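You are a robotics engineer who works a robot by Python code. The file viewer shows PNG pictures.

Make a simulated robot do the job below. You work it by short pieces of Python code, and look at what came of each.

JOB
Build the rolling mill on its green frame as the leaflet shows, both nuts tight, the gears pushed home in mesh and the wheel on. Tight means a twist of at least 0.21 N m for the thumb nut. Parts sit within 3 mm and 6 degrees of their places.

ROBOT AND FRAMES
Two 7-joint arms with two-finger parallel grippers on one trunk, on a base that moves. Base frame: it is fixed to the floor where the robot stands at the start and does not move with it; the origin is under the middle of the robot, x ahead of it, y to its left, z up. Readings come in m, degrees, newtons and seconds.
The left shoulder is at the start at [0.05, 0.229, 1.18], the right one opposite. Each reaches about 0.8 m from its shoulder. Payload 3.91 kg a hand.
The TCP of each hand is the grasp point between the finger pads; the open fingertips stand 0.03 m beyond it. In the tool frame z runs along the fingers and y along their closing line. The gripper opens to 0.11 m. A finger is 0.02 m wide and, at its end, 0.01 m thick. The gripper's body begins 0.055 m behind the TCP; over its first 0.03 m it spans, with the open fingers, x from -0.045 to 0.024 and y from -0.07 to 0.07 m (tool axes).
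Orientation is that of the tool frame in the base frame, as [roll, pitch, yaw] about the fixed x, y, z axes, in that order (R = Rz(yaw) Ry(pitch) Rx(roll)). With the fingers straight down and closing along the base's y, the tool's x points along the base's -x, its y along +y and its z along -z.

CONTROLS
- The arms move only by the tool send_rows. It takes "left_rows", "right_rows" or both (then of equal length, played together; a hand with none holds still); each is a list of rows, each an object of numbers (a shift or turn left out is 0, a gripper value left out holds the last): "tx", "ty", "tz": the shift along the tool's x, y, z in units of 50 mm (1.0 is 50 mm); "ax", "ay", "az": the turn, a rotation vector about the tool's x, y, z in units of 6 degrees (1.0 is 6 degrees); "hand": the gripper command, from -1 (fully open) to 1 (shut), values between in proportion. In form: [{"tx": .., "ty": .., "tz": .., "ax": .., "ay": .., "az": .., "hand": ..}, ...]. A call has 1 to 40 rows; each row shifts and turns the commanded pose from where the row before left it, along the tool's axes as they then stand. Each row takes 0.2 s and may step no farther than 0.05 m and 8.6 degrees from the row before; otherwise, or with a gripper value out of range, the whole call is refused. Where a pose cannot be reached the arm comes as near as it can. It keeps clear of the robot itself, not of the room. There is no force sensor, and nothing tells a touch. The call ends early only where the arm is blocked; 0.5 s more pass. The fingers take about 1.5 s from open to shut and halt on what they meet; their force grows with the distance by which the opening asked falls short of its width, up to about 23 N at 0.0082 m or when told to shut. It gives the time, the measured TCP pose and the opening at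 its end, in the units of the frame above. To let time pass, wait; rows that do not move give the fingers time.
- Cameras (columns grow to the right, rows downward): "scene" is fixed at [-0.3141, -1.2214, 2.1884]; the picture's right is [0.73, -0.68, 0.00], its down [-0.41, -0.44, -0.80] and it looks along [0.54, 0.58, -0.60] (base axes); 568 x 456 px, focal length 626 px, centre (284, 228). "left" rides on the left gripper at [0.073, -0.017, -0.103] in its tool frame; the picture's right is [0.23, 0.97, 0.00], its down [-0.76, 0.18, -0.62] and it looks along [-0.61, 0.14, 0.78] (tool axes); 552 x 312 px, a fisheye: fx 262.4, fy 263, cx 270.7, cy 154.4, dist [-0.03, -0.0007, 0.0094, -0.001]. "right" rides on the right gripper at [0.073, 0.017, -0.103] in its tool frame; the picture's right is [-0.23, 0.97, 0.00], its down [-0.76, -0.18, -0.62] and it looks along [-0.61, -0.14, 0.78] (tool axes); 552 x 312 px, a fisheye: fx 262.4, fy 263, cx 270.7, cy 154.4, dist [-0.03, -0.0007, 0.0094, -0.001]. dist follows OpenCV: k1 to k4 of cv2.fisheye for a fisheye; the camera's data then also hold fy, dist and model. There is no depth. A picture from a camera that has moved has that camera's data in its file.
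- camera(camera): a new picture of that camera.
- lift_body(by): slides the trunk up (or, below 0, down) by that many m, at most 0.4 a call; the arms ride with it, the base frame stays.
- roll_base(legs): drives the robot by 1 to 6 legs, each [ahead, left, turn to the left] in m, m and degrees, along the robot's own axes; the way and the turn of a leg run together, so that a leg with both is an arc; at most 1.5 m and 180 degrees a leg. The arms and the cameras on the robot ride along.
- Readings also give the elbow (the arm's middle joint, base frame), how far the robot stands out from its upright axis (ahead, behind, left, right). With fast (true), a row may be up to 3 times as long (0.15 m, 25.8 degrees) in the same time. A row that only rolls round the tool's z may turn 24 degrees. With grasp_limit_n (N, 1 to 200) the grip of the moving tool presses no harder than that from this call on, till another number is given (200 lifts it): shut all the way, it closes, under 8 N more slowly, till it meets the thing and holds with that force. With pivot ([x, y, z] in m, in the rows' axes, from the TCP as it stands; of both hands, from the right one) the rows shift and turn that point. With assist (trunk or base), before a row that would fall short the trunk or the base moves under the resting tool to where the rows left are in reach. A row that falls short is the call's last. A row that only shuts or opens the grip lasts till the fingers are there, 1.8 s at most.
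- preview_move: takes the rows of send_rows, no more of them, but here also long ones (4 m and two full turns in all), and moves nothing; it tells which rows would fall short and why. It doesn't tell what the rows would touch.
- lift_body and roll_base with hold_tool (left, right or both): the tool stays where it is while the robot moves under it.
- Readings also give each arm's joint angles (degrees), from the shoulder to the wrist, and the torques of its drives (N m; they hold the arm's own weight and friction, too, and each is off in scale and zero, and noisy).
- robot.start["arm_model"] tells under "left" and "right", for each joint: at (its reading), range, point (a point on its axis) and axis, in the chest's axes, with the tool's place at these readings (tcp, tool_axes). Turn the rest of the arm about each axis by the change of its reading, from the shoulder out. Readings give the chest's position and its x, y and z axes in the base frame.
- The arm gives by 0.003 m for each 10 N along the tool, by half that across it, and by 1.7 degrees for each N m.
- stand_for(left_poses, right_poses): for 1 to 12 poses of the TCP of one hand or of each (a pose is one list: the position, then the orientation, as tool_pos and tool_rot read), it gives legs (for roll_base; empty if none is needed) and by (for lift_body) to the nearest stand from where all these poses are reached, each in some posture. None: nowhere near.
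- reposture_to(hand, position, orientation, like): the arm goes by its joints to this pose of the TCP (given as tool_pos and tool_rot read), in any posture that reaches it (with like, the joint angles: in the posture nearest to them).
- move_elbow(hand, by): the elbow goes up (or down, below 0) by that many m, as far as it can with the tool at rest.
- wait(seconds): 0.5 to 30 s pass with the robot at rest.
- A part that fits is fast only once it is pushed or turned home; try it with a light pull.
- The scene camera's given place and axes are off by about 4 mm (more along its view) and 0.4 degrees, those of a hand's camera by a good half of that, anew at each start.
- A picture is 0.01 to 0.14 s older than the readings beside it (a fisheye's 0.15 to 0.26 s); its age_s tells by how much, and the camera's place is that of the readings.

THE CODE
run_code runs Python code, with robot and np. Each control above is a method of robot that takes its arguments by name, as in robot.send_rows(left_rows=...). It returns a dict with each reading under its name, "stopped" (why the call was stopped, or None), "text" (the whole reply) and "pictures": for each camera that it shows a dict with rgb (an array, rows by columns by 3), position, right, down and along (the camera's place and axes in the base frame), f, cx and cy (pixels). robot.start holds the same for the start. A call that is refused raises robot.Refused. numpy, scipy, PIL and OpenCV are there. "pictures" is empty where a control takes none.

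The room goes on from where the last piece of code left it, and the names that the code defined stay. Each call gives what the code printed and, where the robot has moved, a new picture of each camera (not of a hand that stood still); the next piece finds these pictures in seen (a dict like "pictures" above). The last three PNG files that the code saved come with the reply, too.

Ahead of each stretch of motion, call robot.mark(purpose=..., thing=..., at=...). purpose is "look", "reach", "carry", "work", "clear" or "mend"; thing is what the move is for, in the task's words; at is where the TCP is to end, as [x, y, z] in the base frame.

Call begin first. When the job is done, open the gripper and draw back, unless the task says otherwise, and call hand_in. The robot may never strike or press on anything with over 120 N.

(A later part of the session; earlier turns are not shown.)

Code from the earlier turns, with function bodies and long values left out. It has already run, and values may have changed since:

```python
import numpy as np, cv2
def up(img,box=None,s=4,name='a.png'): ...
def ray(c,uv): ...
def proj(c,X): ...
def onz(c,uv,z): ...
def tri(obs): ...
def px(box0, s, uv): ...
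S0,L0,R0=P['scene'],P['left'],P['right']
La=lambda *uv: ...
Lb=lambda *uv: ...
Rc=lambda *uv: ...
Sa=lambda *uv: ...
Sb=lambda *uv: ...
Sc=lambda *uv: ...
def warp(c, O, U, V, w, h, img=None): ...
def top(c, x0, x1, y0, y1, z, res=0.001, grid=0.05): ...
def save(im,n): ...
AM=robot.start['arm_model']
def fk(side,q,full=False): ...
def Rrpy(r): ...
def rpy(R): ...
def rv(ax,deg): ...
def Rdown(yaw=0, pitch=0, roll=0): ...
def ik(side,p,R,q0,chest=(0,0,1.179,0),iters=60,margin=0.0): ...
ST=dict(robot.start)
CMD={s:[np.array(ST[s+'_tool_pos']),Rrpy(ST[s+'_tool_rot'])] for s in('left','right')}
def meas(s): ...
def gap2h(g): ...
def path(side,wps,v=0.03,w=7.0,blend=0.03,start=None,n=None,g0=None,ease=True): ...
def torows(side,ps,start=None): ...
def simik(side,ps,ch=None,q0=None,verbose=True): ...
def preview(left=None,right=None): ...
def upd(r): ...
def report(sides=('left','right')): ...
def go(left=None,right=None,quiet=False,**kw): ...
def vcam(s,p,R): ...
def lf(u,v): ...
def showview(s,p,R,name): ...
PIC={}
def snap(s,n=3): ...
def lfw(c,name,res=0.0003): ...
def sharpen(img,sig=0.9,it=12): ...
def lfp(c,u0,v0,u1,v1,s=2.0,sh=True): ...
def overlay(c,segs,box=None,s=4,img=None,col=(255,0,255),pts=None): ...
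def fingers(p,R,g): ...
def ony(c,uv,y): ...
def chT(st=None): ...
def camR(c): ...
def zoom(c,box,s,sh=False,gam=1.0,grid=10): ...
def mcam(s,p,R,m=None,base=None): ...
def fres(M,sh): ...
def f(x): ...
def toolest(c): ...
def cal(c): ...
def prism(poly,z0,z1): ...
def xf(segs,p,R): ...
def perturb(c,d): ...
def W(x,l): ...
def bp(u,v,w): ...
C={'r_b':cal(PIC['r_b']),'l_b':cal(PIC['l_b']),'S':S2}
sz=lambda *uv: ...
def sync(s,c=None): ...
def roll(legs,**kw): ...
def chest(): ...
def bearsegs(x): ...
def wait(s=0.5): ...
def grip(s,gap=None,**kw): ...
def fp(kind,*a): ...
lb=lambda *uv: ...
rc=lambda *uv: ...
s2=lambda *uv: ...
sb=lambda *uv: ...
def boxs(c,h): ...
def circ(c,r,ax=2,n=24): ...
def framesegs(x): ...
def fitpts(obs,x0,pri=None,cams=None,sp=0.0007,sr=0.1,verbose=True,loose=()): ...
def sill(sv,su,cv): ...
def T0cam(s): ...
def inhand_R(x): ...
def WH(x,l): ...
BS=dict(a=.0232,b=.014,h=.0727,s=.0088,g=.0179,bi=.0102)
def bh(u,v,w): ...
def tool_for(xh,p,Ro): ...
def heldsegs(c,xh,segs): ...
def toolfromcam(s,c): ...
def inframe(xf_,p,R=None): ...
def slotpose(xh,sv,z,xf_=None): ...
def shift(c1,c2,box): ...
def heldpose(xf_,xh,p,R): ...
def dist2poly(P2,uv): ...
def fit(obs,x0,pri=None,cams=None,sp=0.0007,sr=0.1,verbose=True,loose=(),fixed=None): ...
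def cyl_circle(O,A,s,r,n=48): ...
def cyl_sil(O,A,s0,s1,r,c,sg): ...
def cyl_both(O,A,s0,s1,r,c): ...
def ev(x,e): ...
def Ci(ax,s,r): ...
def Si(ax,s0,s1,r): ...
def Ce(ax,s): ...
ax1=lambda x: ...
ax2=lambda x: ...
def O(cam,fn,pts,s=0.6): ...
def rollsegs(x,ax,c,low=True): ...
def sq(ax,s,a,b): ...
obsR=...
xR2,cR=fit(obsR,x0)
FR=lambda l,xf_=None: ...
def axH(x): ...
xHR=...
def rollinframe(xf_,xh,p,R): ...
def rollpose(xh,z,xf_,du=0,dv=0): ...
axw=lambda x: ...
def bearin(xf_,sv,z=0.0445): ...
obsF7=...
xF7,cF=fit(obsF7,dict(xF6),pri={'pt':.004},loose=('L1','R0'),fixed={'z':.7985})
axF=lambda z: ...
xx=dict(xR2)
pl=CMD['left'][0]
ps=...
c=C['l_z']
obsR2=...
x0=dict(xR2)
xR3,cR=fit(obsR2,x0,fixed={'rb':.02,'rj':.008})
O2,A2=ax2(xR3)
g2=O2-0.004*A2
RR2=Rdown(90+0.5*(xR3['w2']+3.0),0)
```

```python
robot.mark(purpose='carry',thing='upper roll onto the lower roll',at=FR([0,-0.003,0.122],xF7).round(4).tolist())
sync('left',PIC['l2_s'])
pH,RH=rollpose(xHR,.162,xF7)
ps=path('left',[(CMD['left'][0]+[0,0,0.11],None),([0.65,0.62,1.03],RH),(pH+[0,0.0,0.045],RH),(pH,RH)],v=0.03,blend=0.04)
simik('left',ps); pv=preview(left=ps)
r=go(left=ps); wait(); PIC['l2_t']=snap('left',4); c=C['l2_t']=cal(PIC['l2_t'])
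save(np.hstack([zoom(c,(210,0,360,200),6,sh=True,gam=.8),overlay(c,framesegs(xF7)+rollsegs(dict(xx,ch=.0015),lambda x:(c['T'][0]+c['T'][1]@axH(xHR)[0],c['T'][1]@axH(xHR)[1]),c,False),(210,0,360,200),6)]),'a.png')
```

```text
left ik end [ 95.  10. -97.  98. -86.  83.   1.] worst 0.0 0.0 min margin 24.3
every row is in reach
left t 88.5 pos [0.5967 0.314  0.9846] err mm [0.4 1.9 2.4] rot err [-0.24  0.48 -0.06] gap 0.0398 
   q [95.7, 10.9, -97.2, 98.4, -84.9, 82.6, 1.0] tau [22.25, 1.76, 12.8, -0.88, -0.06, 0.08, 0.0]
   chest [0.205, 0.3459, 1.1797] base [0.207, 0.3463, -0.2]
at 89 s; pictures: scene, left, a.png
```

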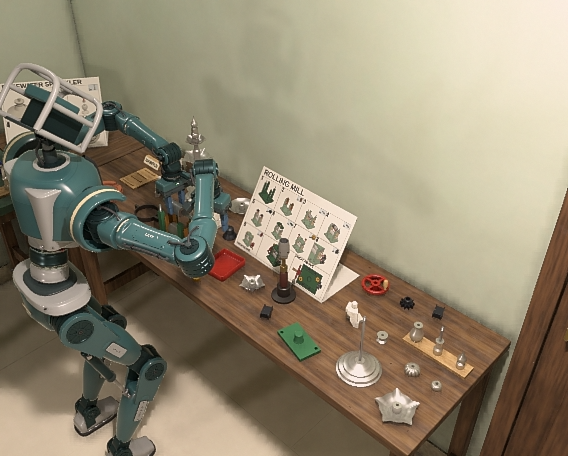

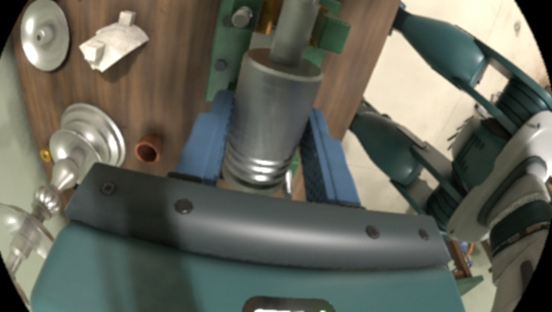

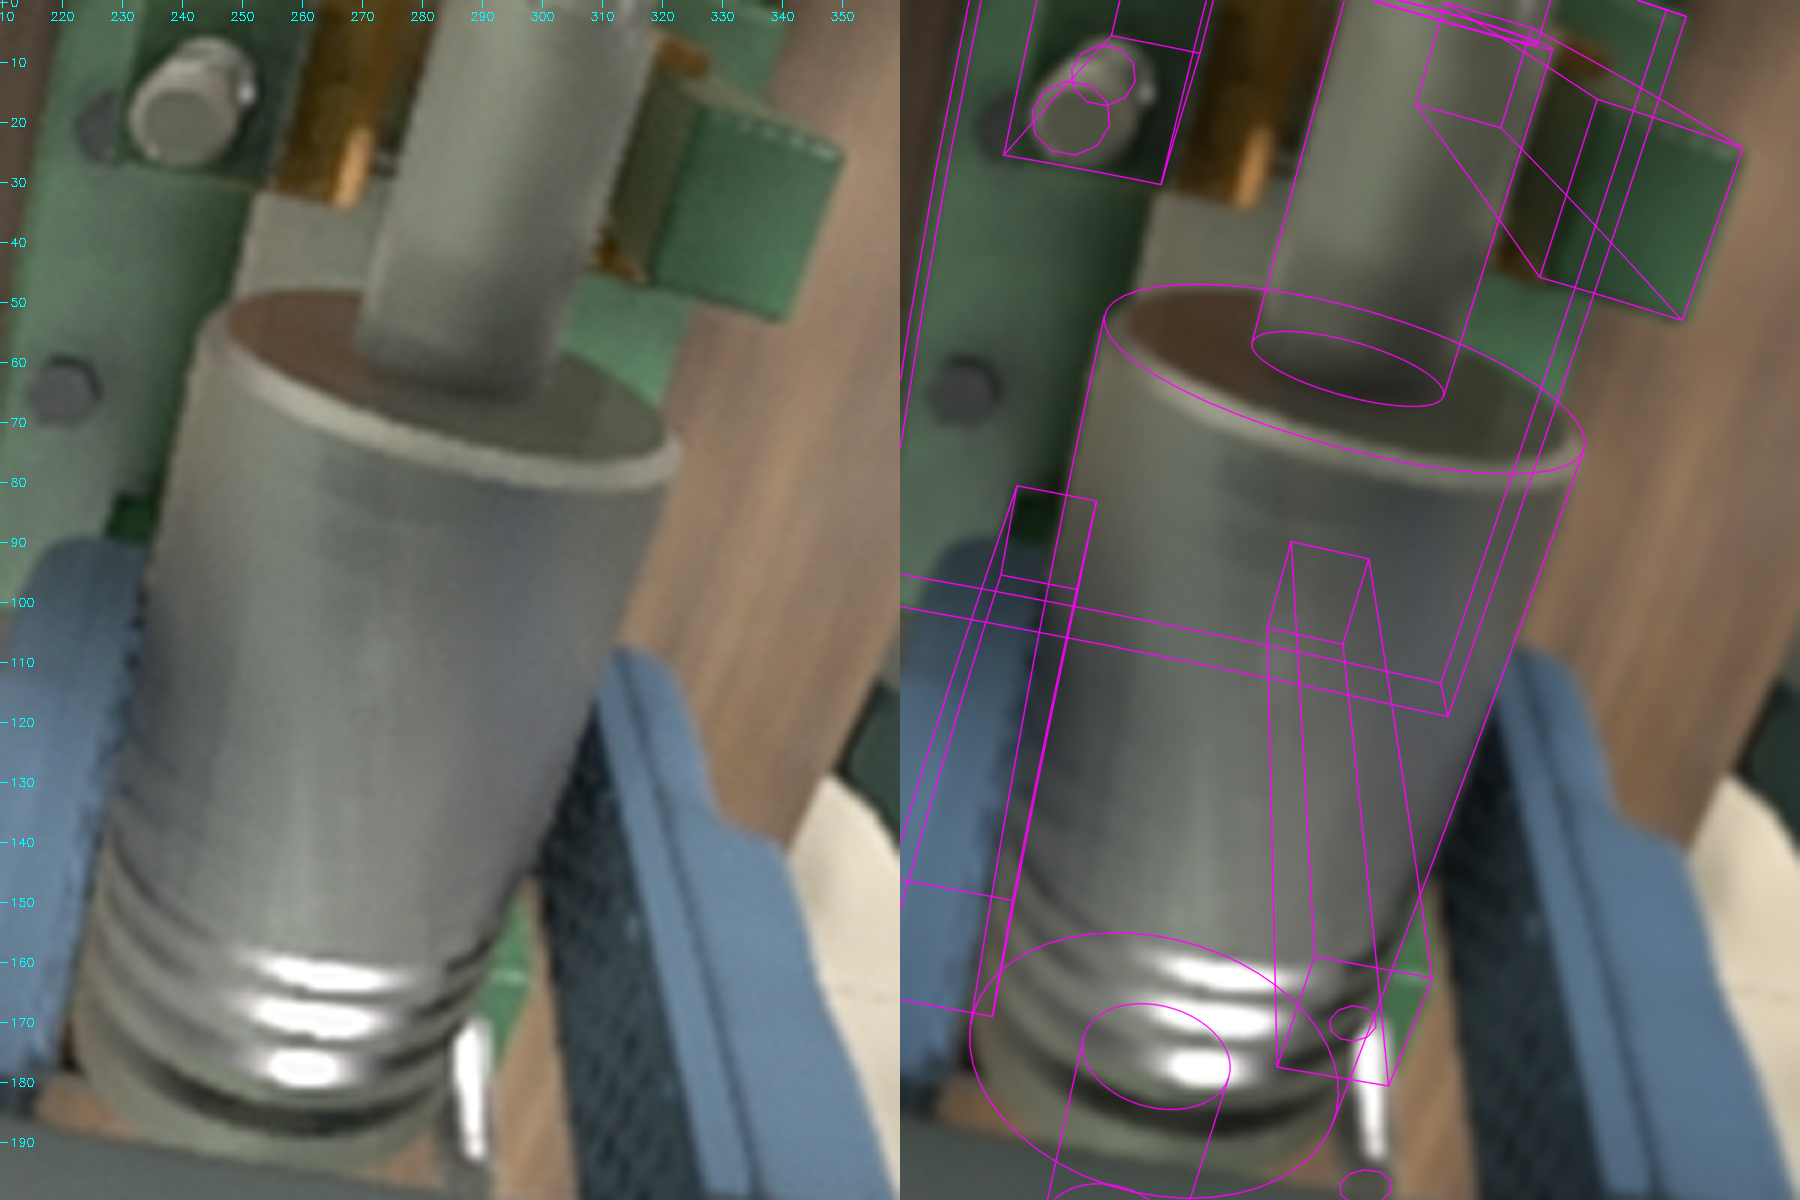

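```python
obsF8=obsF7+[('l2_t',fp('post',-1,-1,-1,-1),(350.7,25)),('l2_t',fp('post',-1,-1,1,-1),(326.5,17.2)),('l2_t',fp('post',-1,-1,-1,1),(340.3,53.5)),('l2_t',fp('post',-1,-1,1,1),(317,46.8),1),
('l2_t',fp('post',1,-1,-1,1),(254,31),1),('l2_t',fp('stud',1),(239.2,20.7)),('l2_t',fp('post',-1,1,-1,-1),(298.3,162.5))]
xF8,cF=fit(obsF8,dict(xF7),pri={'pt':.004},loose=('L1','R0'),fixed={'z':.7985},verbose=False)
xHR2=dict(xHR); xHR2['tz']+=0.0004; xHR2['tx']-=0.0002
p,R=toolfromcam('left',cF['l2_t']); rollinframe(xF8,xHR2,p,R); CMD['left']=[p,R]
p1,R1=rollpose(xHR2,.142,xF8); p2,R2=rollpose(xHR2,.110,xF8)
ps=path('left',[(p1,R1)],v=0.009,ease=False); ps+=path('left',[(p2,R2)],start=ps[-1][:2],v=0.005,ease=False)
r=go(left=ps); e=meas('left')[0][2]-CMD['left'][0][2]
if e<0.003:
    r=go(left=path('left',[rollpose(xHR2,.0985,xF8)],v=0.003,ease=False))
PIC['l2_v']=snap('left',2); rollinframe(xF8,xHR2,*toolest(PIC['l2_v'])); PIC['r2_v']=snap('right',3)
c=cal(PIC['r2_v'])
save(np.hstack([zoom(c,(375,20,505,150),7,sh=True,gam=.8),overlay(c,rollsegs(xx,axF(.100),c,False),(375,20,505,150),7)]),'b.png')
```

```text
roll centre mm [  1.1   1.1 163.1] yaw off -0.05 left end up deg -0.12
left t 91.2 pos [0.5953 0.3131 0.9291] err mm [-0.9  1.2 -1.5] rot err [ 0.01 -0.2  -0.05] gap 0.0398 
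   q [91.5, 9.6, -102.4, 97.5, -90.4, 77.4, 1.9] tau [22.6, 0.47, 13.46, 0.22, -0.05, -0.4, 0.07]
   chest [0.2045, 0.345, 1.1786] base [0.207, 0.3464, -0.2]
left t 92.2 pos [0.5963 0.3125 0.9219] err mm [0.1 0.6 2.8] rot err [ 0.12 -0.4  -0.15] gap 0.0398 
   q [90.7, 9.3, -103.1, 97.0, -91.4, 76.8, 1.9] tau [18.63, 0.63, 11.22, 0.59, 0.0, -1.18, 0.1]
   chest [0.2042, 0.3451, 1.1788] base [0.207, 0.3464, -0.2]
roll centre mm [1.000e-01 6.000e-01 1.002e+02] yaw off -0.15 left end up deg 0.11
at 92 s; pictures: scene, left, b.png
```

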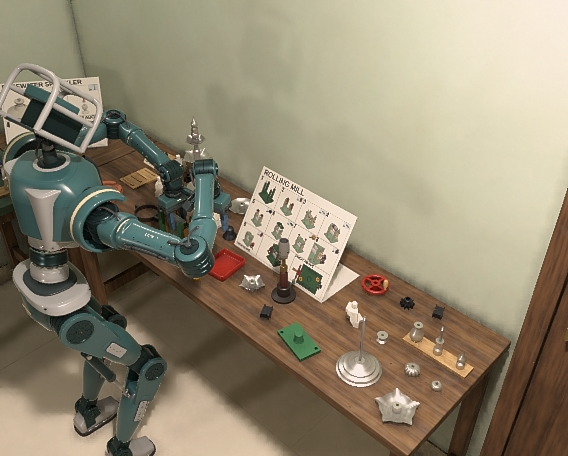

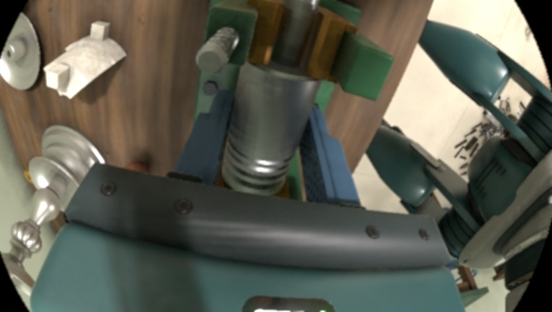

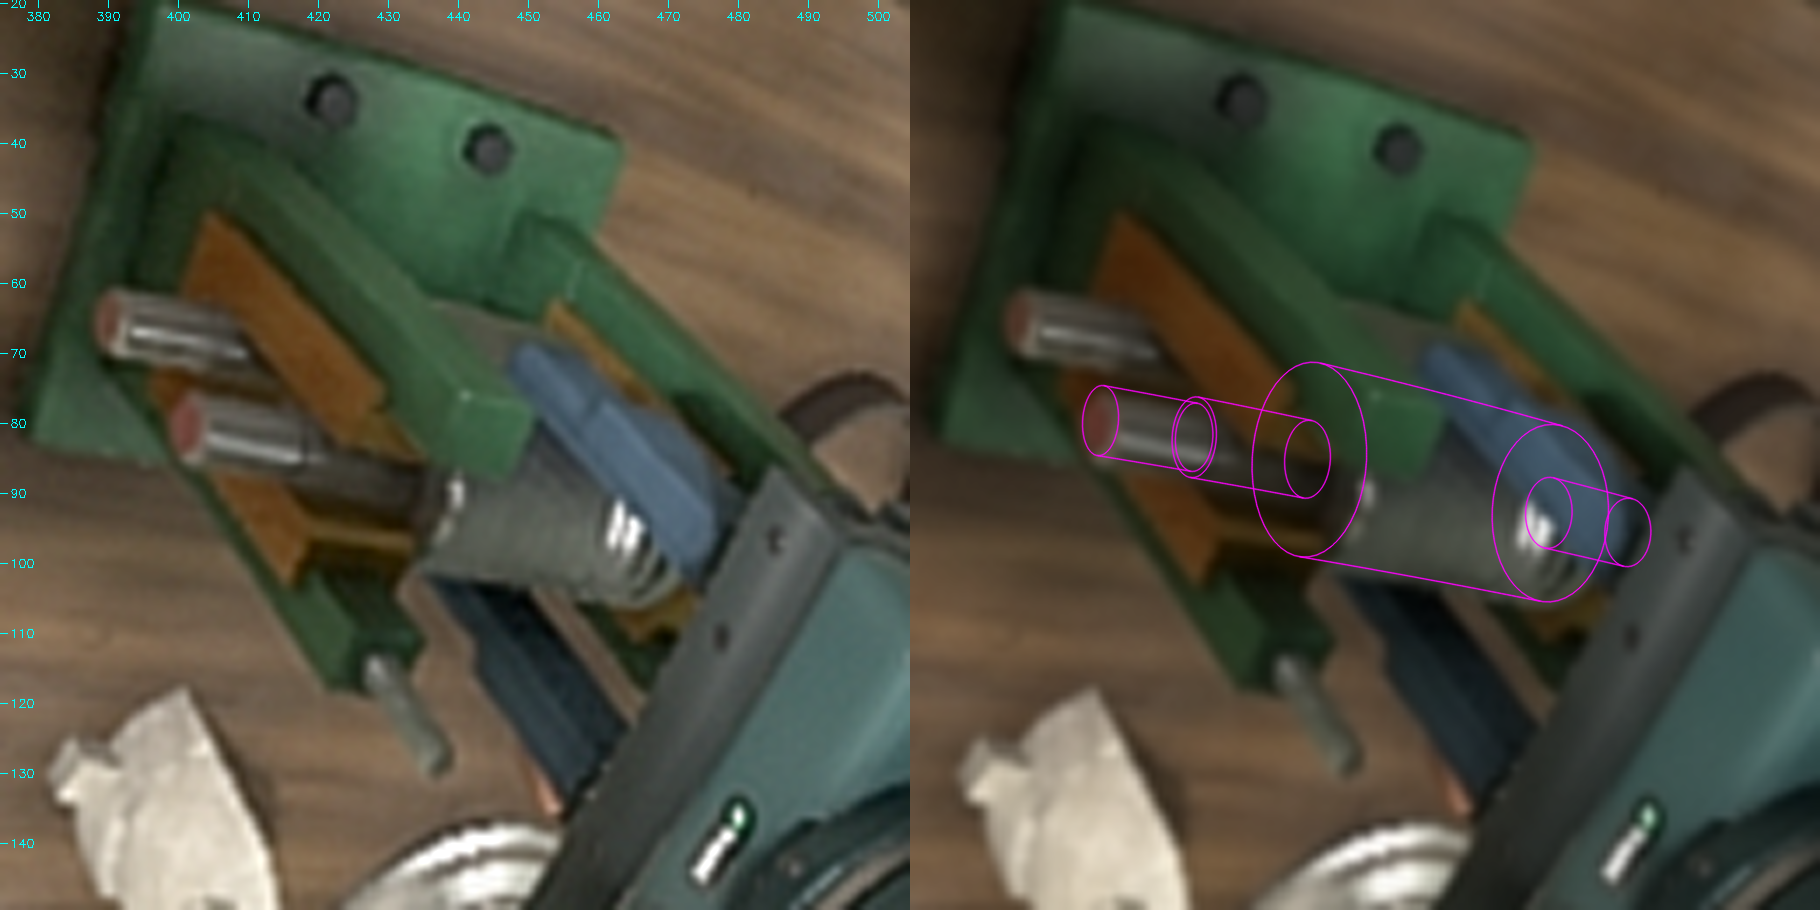

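```python
save(np.hstack([zoom(PIC['r_d'],(305,0,385,80),11,sh=True,gam=.7),zoom(PIC['l_b'],(45,50,85,90),22,sh=True,gam=.6)]),'a.png')
save(np.hstack([zoom(PIC['r_z'],(110,0,160,50),14,sh=True,gam=.7),zoom(R0,(250,97,300,147),14,sh=True,gam=.7),zoom(PIC['s_h'],(255,300,280,325),24,gam=.7)[:600].repeat(1,0) if False else zoom(PIC['s_h'],(254,300,279,325),28,gam=.7)]),'b.png')
save(np.vstack([zoom(PIC['l_g'],(0,0,552,220),3,grid=50),zoom(PIC['r_g'],(0,0,552,220),3,grid=50)]),'c.png')
```

```text
at 92 s; pictures: a.png, c.png
```

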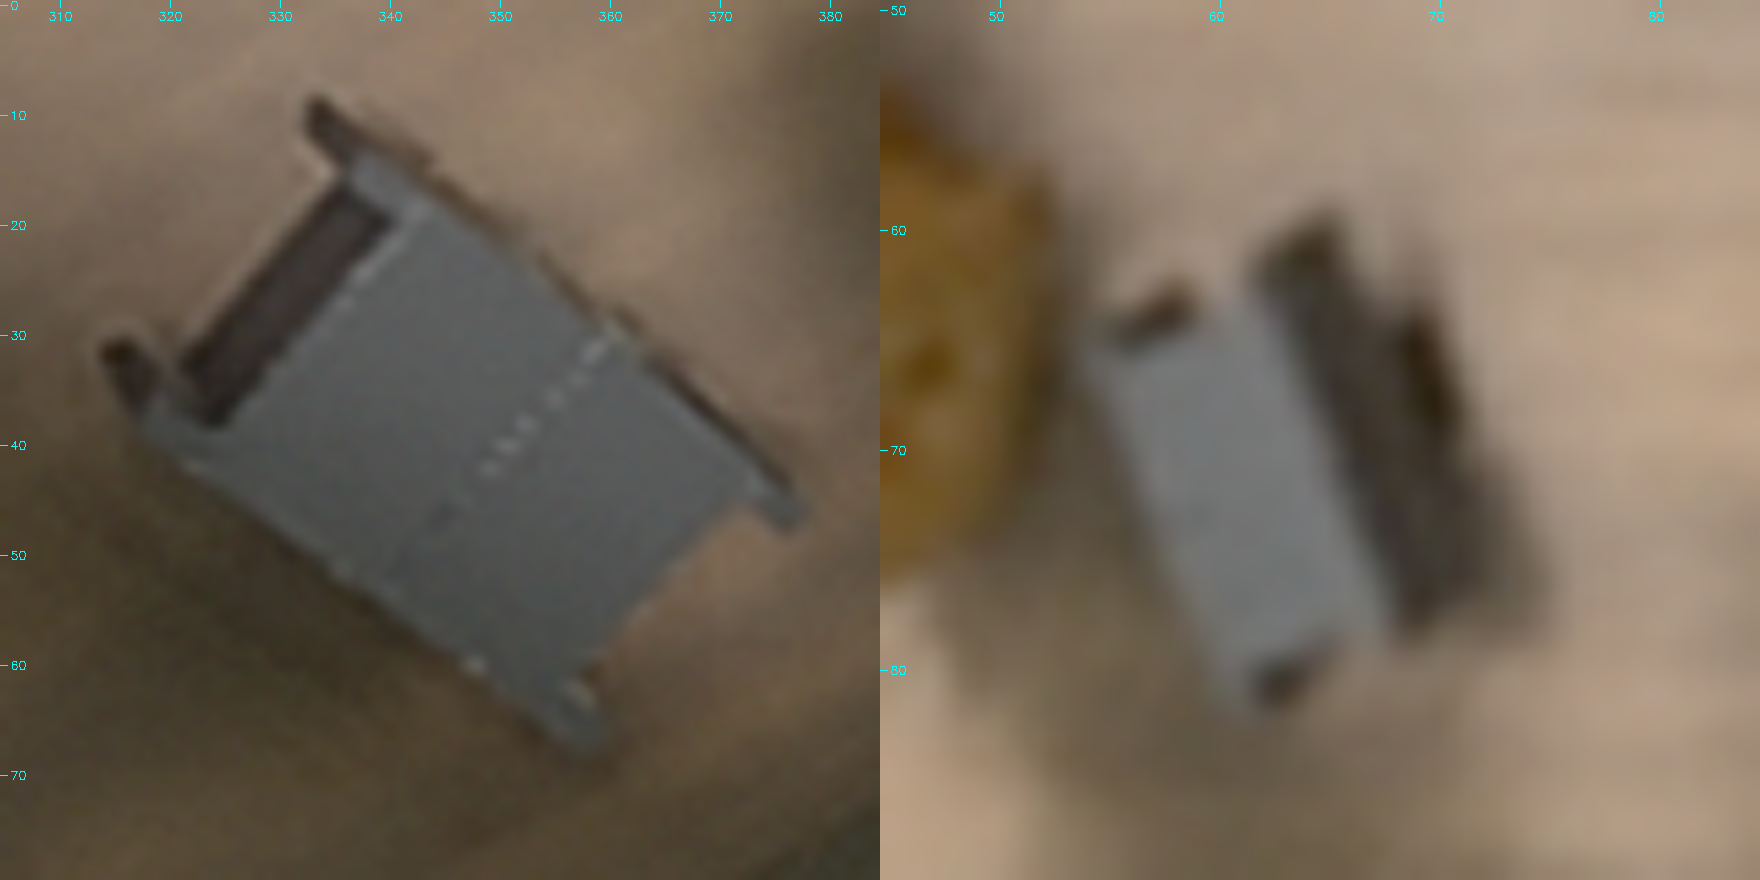

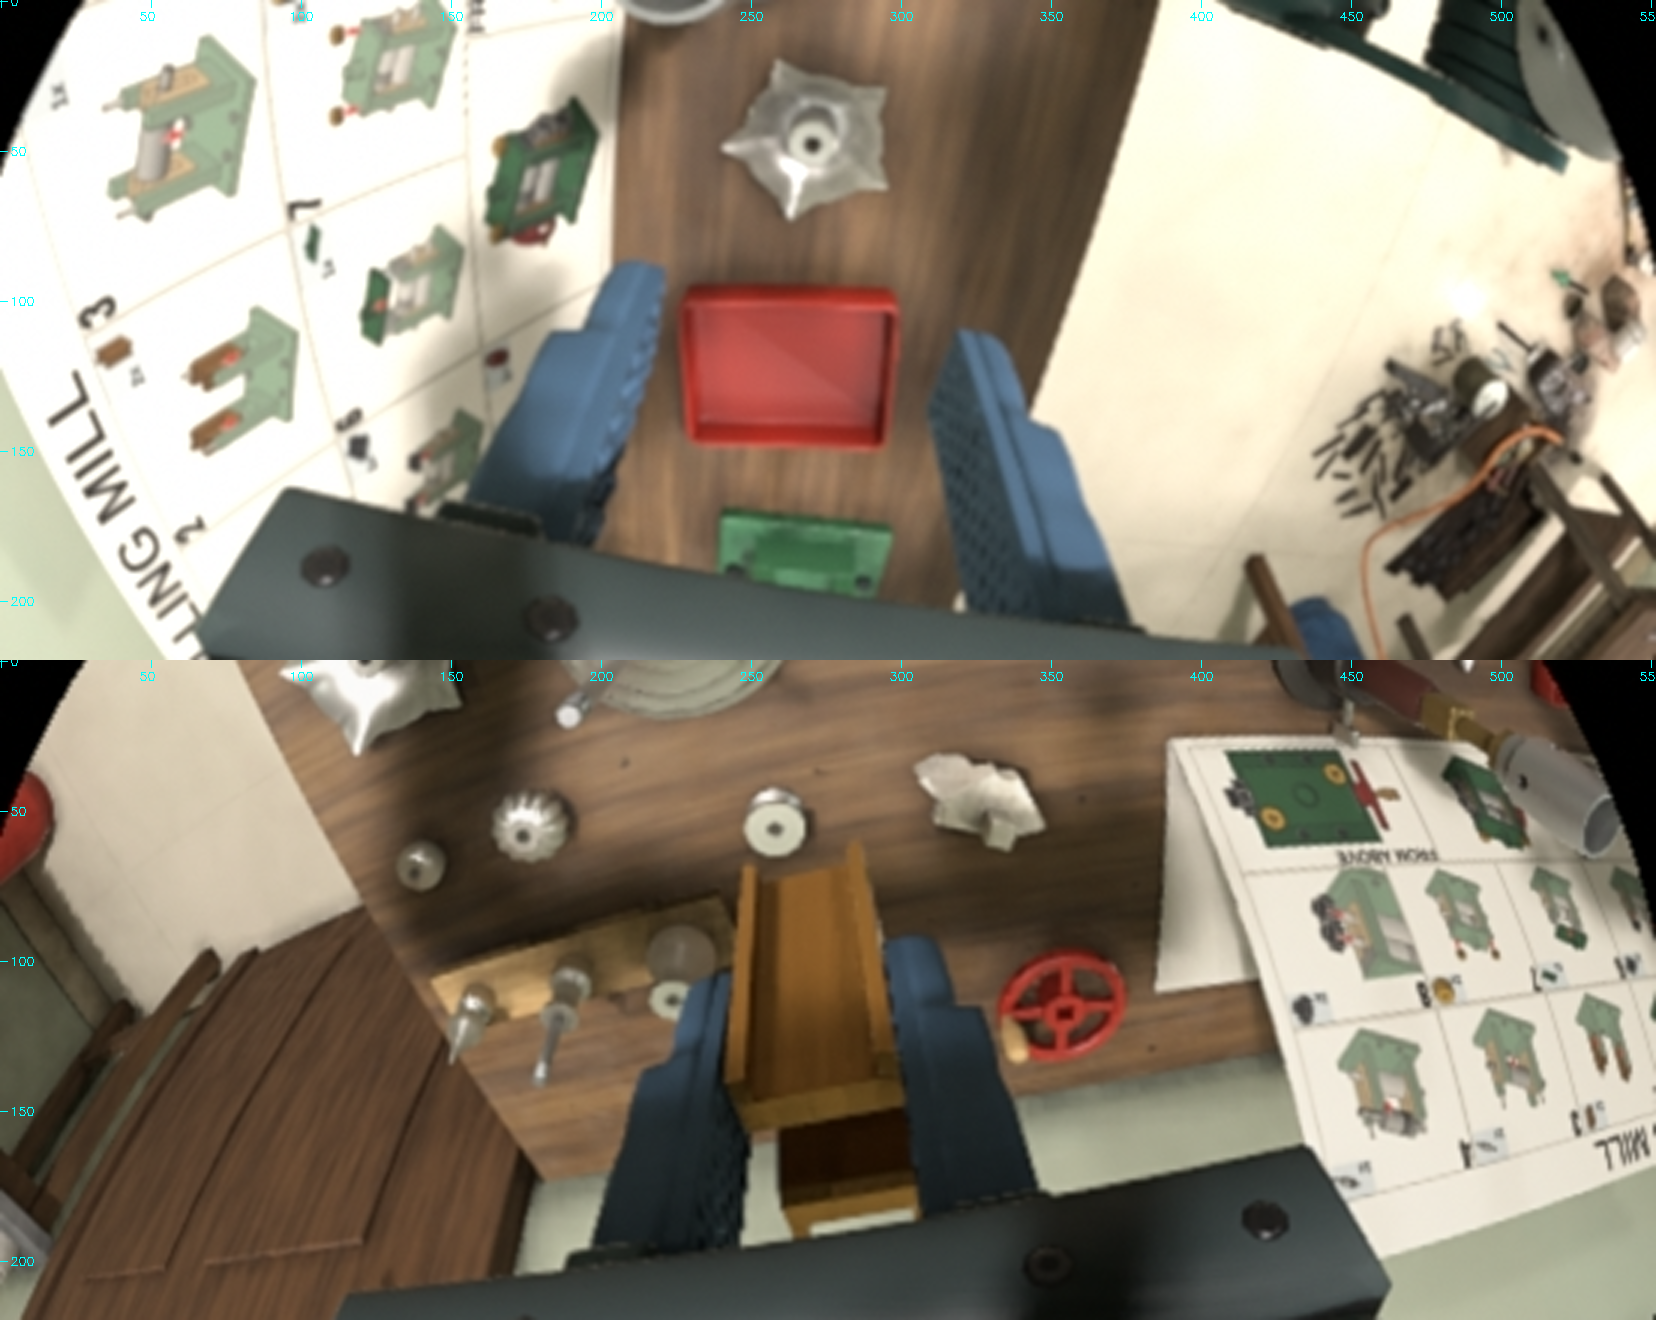

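```python
def kp(u,v,w): return lambda x:W(x,[np.sign(u)*BS[{1:'a',2:'g',3:'s'}[abs(u)]],np.sign(v)*BS[{1:'b',2:'bi'}[abs(v)]],{1:x['ht'],0:x['hb'],-1:0}[w]])
obsK2=[('r_d',kp(-1,-1,1),(316.3,39)),('r_d',kp(-1,1,1),(338,12.7)),('r_d',kp(1,-1,1),(357.3,69)),('r_d',kp(1,1,1),(378,46)),('r_d',kp(-2,-2,1),(324,39)),('r_d',kp(-2,2,1),(340.5,19)),('r_d',kp(2,-2,1),(356.5,61)),('r_d',kp(2,2,1),(371.5,45)),('r_d',kp(-1,-1,0),(313,31.5)),('r_d',kp(-1,1,0),(334,7.7)),
('r_b',kp(-1,-1,1),(323,26)),('r_b',kp(-1,1,1),(336,11)),('r_b',kp(1,-1,1),(347.5,44.5)),('r_b',kp(1,1,1),(360.3,31)),('r_b',kp(-1,-1,0),(320.3,22)),('r_b',kp(-1,1,0),(333,7.6)),
('l_b',kp(-1,-1,1),(53.7,64.5)),('l_b',kp(-1,1,1),(62,61.7)),('l_b',kp(1,-1,1),(60.5,82)),('l_b',kp(1,1,1),(68,79)),('l_b',kp(-1,1,0),(65,58.7)),('l_b',kp(1,1,0),(70.5,77),1),('l_b',kp(-3,1,-1),(69.8,63),1)]
xK2,cK=fit(obsK2,dict(x=.98,y=-.515,z=.7985,yaw=20,ht=.027,hb=.01),fixed={'z':.7985})
save(np.hstack([zoom(PIC['r_z'],(110,0,160,50),13,sh=True,gam=.7),zoom(R0,(250,97,300,147),13,sh=True,gam=.7),zoom(PIC['s_h'],(254,300,279,325),26,gam=.7)]),'b.png')
```

```text
x 0.9827±0.0008, y -0.5177±0.0006, yaw 20.6548±0.3819, ht 0.0257±0.0012, hb 0.0103±0.0017
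res rms 0.72 big []
   [('l_b', [-0.1, -0.1, 0.1], [-0.02, 0.01, -0.01]), ('r_b', [0.3, -0.5, 0.2], [-0.05, -0.06, -0.02]), ('r_d', [-0.2, 0.5, -0.3], [0.03, 0.03, 0.01])]
at 92 s; pictures: b.png
```

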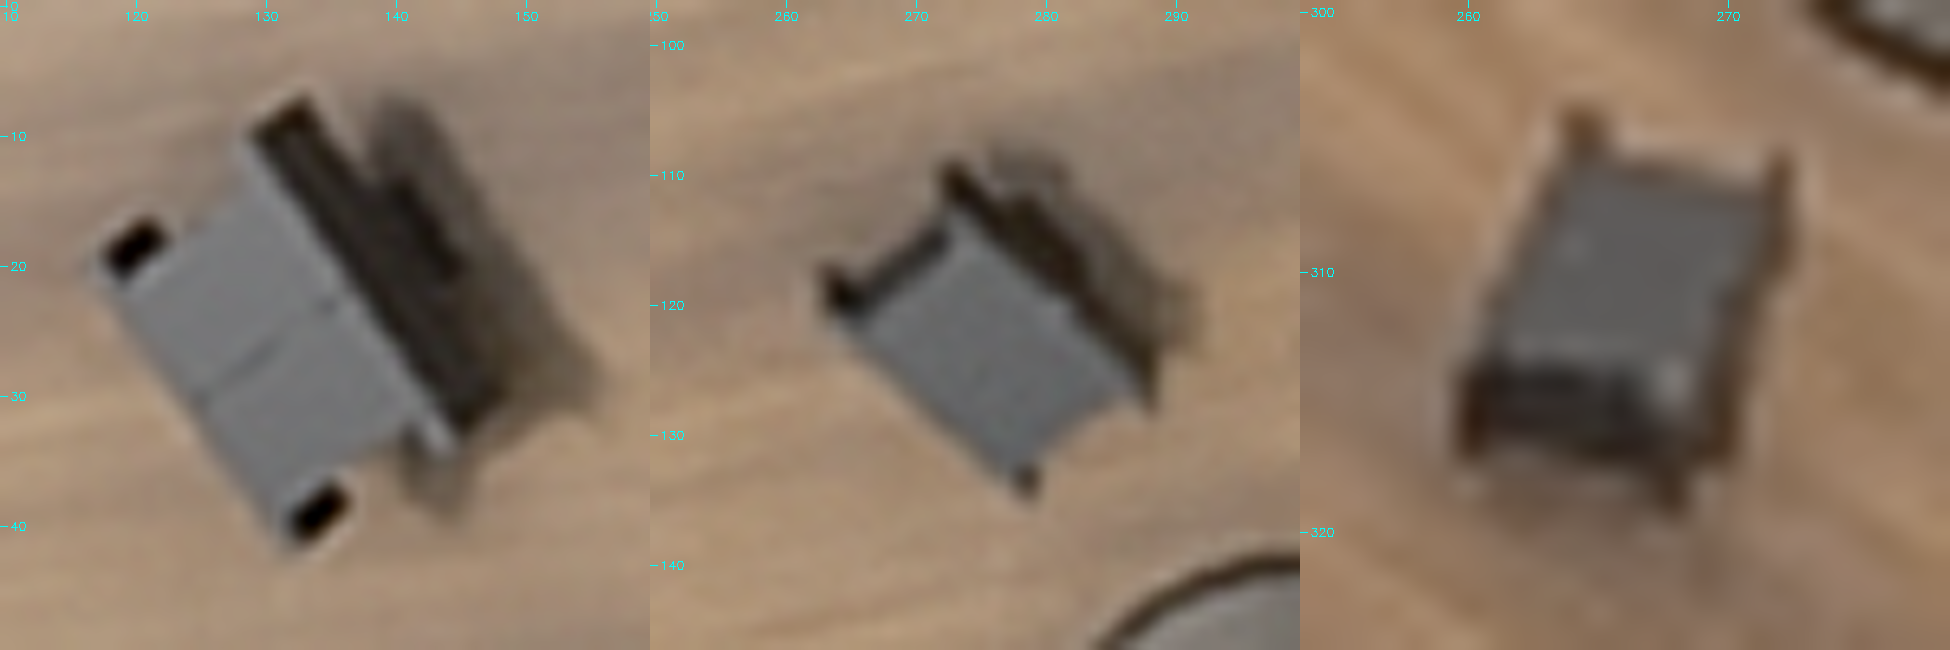

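```python
obsK1=[('r_z',kp(-1,-1,1),(116.5,20)),('r_z',kp(-1,1,1),(128.5,9.8)),('r_z',kp(1,-1,1),(131.3,42.3)),('r_z',kp(1,1,1),(144.5,34.5)),('r_z',kp(-1,1,0),(133,6.5)),('r_z',kp(1,1,0),(148,30)),('r_z',kp(-3,1,-1),(141,13.3)),('r_z',kp(3,1,-1),(145.3,20)),
('R0',kp(-1,-1,1),(263,120.5)),('R0',kp(-1,1,1),(273,112.3)),('R0',kp(1,-1,1),(278,135.3)),('R0',kp(1,1,1),(288.5,128.5)),('R0',kp(-1,-1,0),(262.5,117)),('R0',kp(-1,1,0),(273,108.8))]
xK1,_=fit(obsK1,dict(xK2,x=.59,y=-.155,yaw=27),fixed={'z':.7985},loose=('R0',),pri={'ht':.0015,'hb':.002})
pl=CMD['left'][0]+[0,0,0.002]
psL=path('left',[(pl+[0,0,0.11],None,0.05),([0.49,0.50,1.045],Rdown(27,3),0.05)],v=0.035,blend=0.04,start=(pl,CMD['left'][1]),g0=gap2h(.05))
qL=simik('left',psL); pv=preview(left=psL)
ch=(0.325,-0.30,1.179,0)
for z in(0.90,0.845):
    q,e,er=ik('left',[xK1['x'],xK1['y'],z],Rdown(xK1['yaw'],3),qL,ch,200); print('L',q.round(0),round(e,4),round(er,1))
    q,e,er=ik('right',[xK2['x'],xK2['y'],z],Rdown(xK2['yaw'],12),ST['right_joint angles'],ch,200); print('R',q.round(0),round(e,4),round(er,1))
# preview the same hand-to-body poses here
d=np.array(ST['chest position'])-[0.325,-0.30,1.179]; d[2]=0
pv=preview(left=psL+path('left',[(np.array([xK1['x'],xK1['y'],.90])+d,Rdown(xK1['yaw'],3)),(np.array([xK1['x'],xK1['y'],.845])+d,None)],start=psL[-1][:2]))
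```

```text
x 0.5908±0.0011, y -0.1558±0.0012, yaw 28.6577±0.7394, ht 0.0249±0.0011, hb 0.0101±0.0013
res rms 0.82 big []
   [('R0', [1.4, 0.6, 0.2], [-0.0, -0.02, 0.05]), ('r_z', [-0.0, -0.0, 0.1], [-0.01, -0.0, -0.01])]
left ik end [103.  50. -89. 140. -79.  92. -62.] worst 0.0 0.0 min margin 3.8
every row is in reach
L [  84.   45. -107.  141. -112.   82.  -52.] 0.0 0.0
R [  81.   25.  -90.   51.  -97.   69. -172.] 0.0089 2.8
L [  77.   43. -112.  136. -122.   78.  -53.] 0.0 0.0
R [  77.   24.  -94.   47.  -97.   62. -172.] 0.013 3.9
every row is in reach
at 92 s; pictures: scene
```

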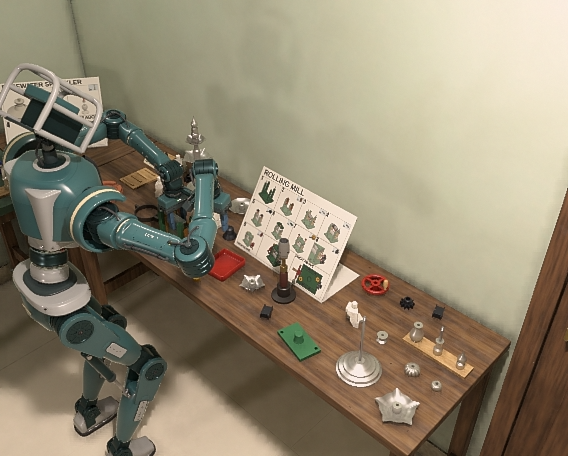

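```python
def marg(side,q):
    lo,hi=np.array(AM[side]['range']).T; return np.minimum(q-lo,hi-q).min()
def chk(side,poses,q0,ch):
    out=[]
    for p,R in poses:
        q0,e,er=ik(side,p,R,q0,ch,200); out.append((q0.round(0).tolist(),round(e,4),round(marg(side,q0))))
    return out
for b in[(0.30,-0.38,12),(0.30,-0.40,16),(0.29,-0.42,20)]:
    ch=(b[0],b[1],1.179,b[2]); print(b)
    print(' L',chk('left',[([xK1['x'],xK1['y'],z],Rdown(xK1['yaw'],3)) for z in(.9,.845)],qL,ch))
    print(' R',chk('right',[([xK2['x'],xK2['y'],z],Rdown(xK2['yaw'],10)) for z in(.9,.845)],ST['right_joint angles'],ch))
```

```text
(0.3, -0.38, 12)
 L [([84.0, 48.0, -104.0, 130.0, -108.0, 79.0, -79.0], np.float64(0.0), 14), ([78.0, 46.0, -108.0, 125.0, -116.0, 74.0, -78.0], np.float64(0.0), 19)]
 R [([80.0, 31.0, -90.0, 52.0, -96.0, 72.0, -167.0], np.float64(0.0), 5), ([75.0, 28.0, -90.0, 46.0, -96.0, 66.0, -170.0], np.float64(0.0), 2)]
(0.3, -0.4, 16)
 L [([85.0, 46.0, -103.0, 127.0, -106.0, 79.0, -85.0], np.float64(0.0), 17), ([78.0, 45.0, -107.0, 122.0, -114.0, 74.0, -85.0], np.float64(0.0), 22)]
 R [([80.0, 36.0, -90.0, 58.0, -97.0, 71.0, -162.0], np.float64(0.0), 10), ([75.0, 33.0, -91.0, 52.0, -97.0, 66.0, -164.0], np.float64(0.0), 8)]
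(0.29, -0.42, 20)
 L [([85.0, 43.0, -102.0, 121.0, -105.0, 78.0, -92.0], np.float64(0.0), 23), ([79.0, 42.0, -106.0, 116.0, -112.0, 73.0, -92.0], np.float64(0.0), 28)]
 R [([80.0, 39.0, -90.0, 59.0, -97.0, 71.0, -160.0], np.float64(0.0), 12), ([75.0, 36.0, -91.0, 53.0, -97.0, 65.0, -162.0], np.float64(0.0), 10)]
at 92 s; pictures: none, as the robot has not moved
```

```python
print('rod top',tri([(cal(PIC['r_g']),(189.3,18.3)),(cF['S'],px((260,250),5,(523,335)))]))
robot.mark(purpose='clear',thing='upper roll',at=[0.539,0.50,1.045])
pl=CMD['left'][0]+[0,0,0.002]
r=go(left=path('left',[(pl,None,0.050)],n=3),quiet=True)
psL=path('left',[(pl+[0,0,0.11],None,0.05),([0.539,0.50,1.045],Rdown(13,3),0.048)],v=0.035,blend=0.04)
r=go(left=psL); PIC['l2_w']=snap('left',3); PIC['r2_w']=snap('right',3)
def legto(x,y,h):
    c=chest(); th=np.radians(h-c[3]); d=rv([0,0,1],-c[3])[:2,:2]@(np.array([x,y])-np.array(c[:2]))
    if abs(th)>1e-4:
        V=np.array([[np.sin(th),-(1-np.cos(th))],[1-np.cos(th),np.sin(th)]])/th; d=np.linalg.solve(V,d)
    return [round(float(d[0]),4),round(float(d[1]),4),round(float(h-c[3]),2)]
robot.mark(purpose='reach',thing='the two black blocks',at=[0.983,-0.518,0.845])
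lg=legto(0.295,-0.40,16); print(lg)
r=roll([lg]); wait(); report(); PIC['l3_a']=snap('left',3); PIC['r3_a']=snap('right',3)
save(zoom(PIC['r2_w'],(375,20,505,150),7,sh=True,gam=.8),'b.png')
```

```text
rod top (array([ 0.6438, -0.4939,  1.004 ]), array([ 0.02, -0.07,  0.2 , -0.08]))
left t 97.4 pos [0.5376 0.5006 1.0452] err mm [-1.4  0.6  0.2] rot err [-0.22 -0.36 -0.02] gap 0.0488 
   q [101.5, 48.9, -90.3, 131.5, -82.2, 91.3, -83.9] tau [13.22, 1.19, 7.73, -1.14, 0.08, 0.07, 0.03]
   chest [0.2032, 0.3464, 1.1802] base [0.207, 0.3463, -0.2]
[-0.0113, -0.7545, 16.26]
stopped None chest [0.297, -0.3983, 1.1795] [ 0.    0.   16.16]
left t 104.7 pos [ 0.5736 -0.1565  1.0437] err mm [ 0.2 -0.2  0. ] rot err [-0.03  0.01 -0.03] gap 0.0488 
   q [101.4, 48.8, -90.3, 131.5, -82.2, 91.3, -83.9] tau [14.0, 0.93, 7.38, -1.07, -0.04, 0.13, 0.07]
right t 104.7 pos [ 0.7255 -0.5914  1.0796] err mm [ 0.  -0.3 -0.1] rot err [ 0.08 -0.03  0.02] gap 0.055 
   q [98.8, 77.6, -80.7, 127.1, -81.8, 95.9, -150.0] tau [7.9, -1.5, 5.22, -1.45, -0.11, -0.12, -0.01]
   chest [0.2969, -0.3982, 1.1795] base [0.2988, -0.3975, 16.2]
at 105 s; pictures: scene, right, left, b.png
```

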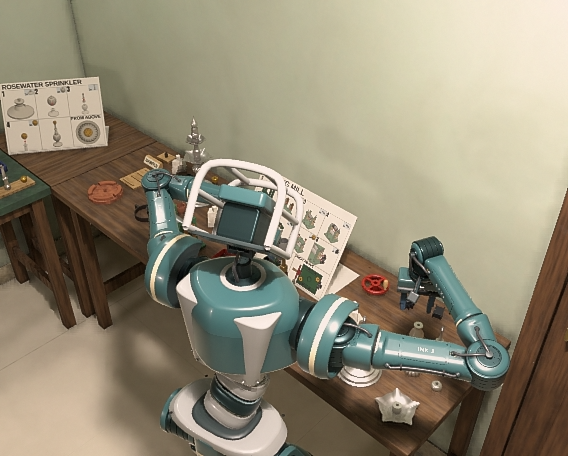

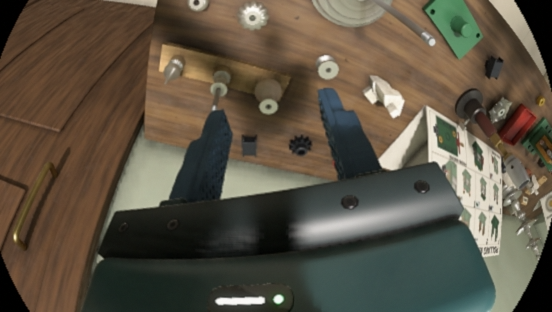

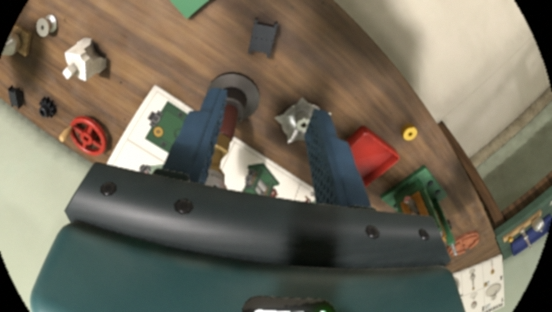

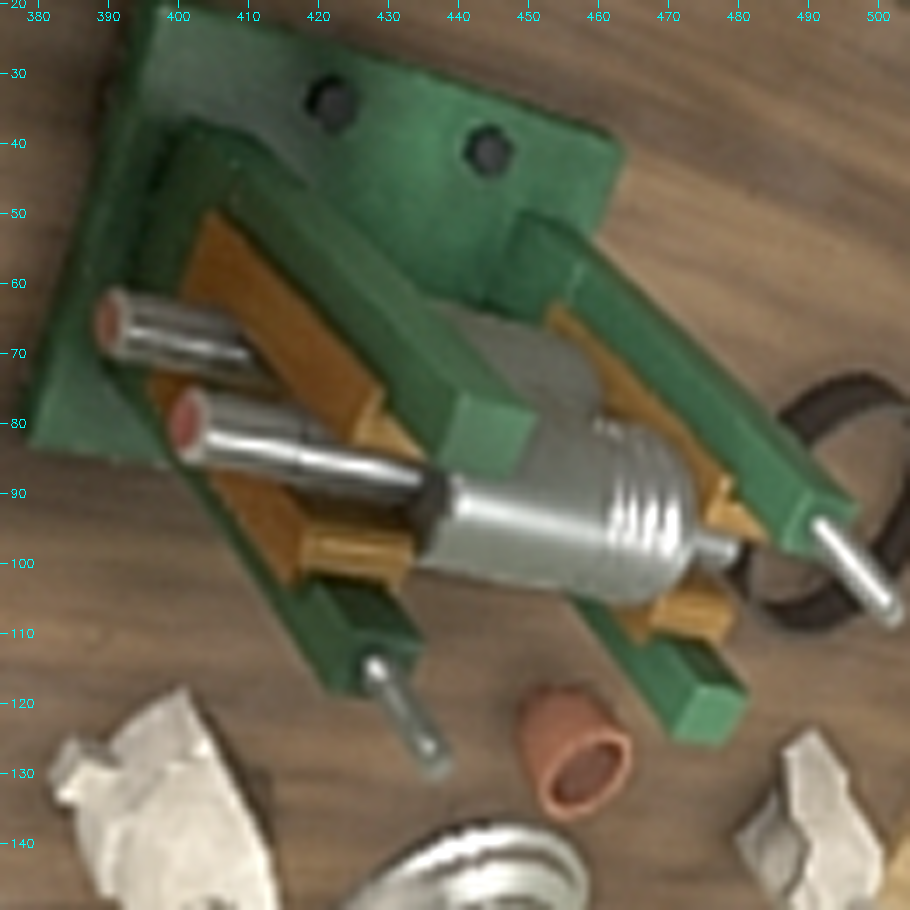

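```python
def blocksegs(hb=0.010,ht=0.0255):
    a,b,g,bi,s=[BS[k] for k in('a','b','g','bi','s')]
    return prism([(-a,-b),(a,-b),(a,-bi),(g,-bi),(g,bi),(a,bi),(a,b),(-a,b),(-a,bi),(-g,bi),(-g,-bi),(-a,-bi)],hb,ht)+boxs([0,0,hb/2],[.008,b,hb/2])
def kgrasp(x,pitch):
    R=Rdown(x['yaw'],pitch); return W(x,[0,0,0.0255-0.0105])-R@np.array([0,0,0.03]),R
g2,R2=kgrasp(xK2,13); g1,R1=kgrasp(xK1,3)
psR=path('right',[(g2+[-0.04,-0.01,0.12],R2,0.05),(g2+[0,0,0.04],R2,0.05)],v=0.035,blend=0.04)
psL=path('left',[(g1+[0,0,0.04],R1,0.048)],n=len(psR))
simik('right',psR+path('right',[(g2,R2)],start=psR[-1][:2])); simik('left',psL+path('left',[(g1,R1)],start=psL[-1][:2])); pv=preview(left=psL,right=psR)
r=go(left=psL,right=psR); wait()
PIC['l3_b']=snap('left',4); PIC['r3_b']=snap('right',4)
cl=C['l3_b']=cal(PIC['l3_b']); cr=C['r3_b']=cal(PIC['r3_b'])
ob=lambda x,segs:xf(segs,W(x,[0,0,0]),rv([0,0,1],x['yaw']))
save(np.hstack([zoom(cl,(230,25,310,125),9,sh=True,gam=.7),overlay(cl,ob(xK1,blocksegs()),(230,25,310,125),9)]),'a.png')
save(np.hstack([zoom(cr,(230,20,310,120),9,sh=True,gam=.7),overlay(cr,ob(xK2,blocksegs()),(230,20,310,120),9)]),'b.png')
```

```text
right ik end [  74.   37.  -91.   58. -100.   62. -161.] worst 0.0 0.0 min margin 10.9
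left ik end [  79.   44. -108.  121. -114.   73.  -84.] worst 0.0 0.0 min margin 12.4
every row is in reach
left t 107.6 pos [ 0.5894 -0.1545  0.8842] err mm [0.  2.  0.7] rot err [-0.13 -0.18  0.03] gap 0.0488 
   q [83.0, 45.3, -104.9, 125.0, -109.0, 76.9, -84.5] tau [15.01, 1.74, 7.7, 2.3, 0.0, 0.12, 0.08]
right t 107.6 pos [ 0.9772 -0.5209  0.8823] err mm [ 0.8 -0.8 -0.4] rot err [0.08 0.35 0.09] gap 0.051 
   q [77.2, 38.6, -88.3, 61.3, -100.0, 67.6, -160.3] tau [16.25, 2.15, 5.33, 0.03, -0.14, -0.35, -0.05]
   chest [0.2968, -0.3982, 1.1799] base [0.2988, -0.3975, 16.2]
at 108 s; pictures: scene, right, left, a.png, b.png
```

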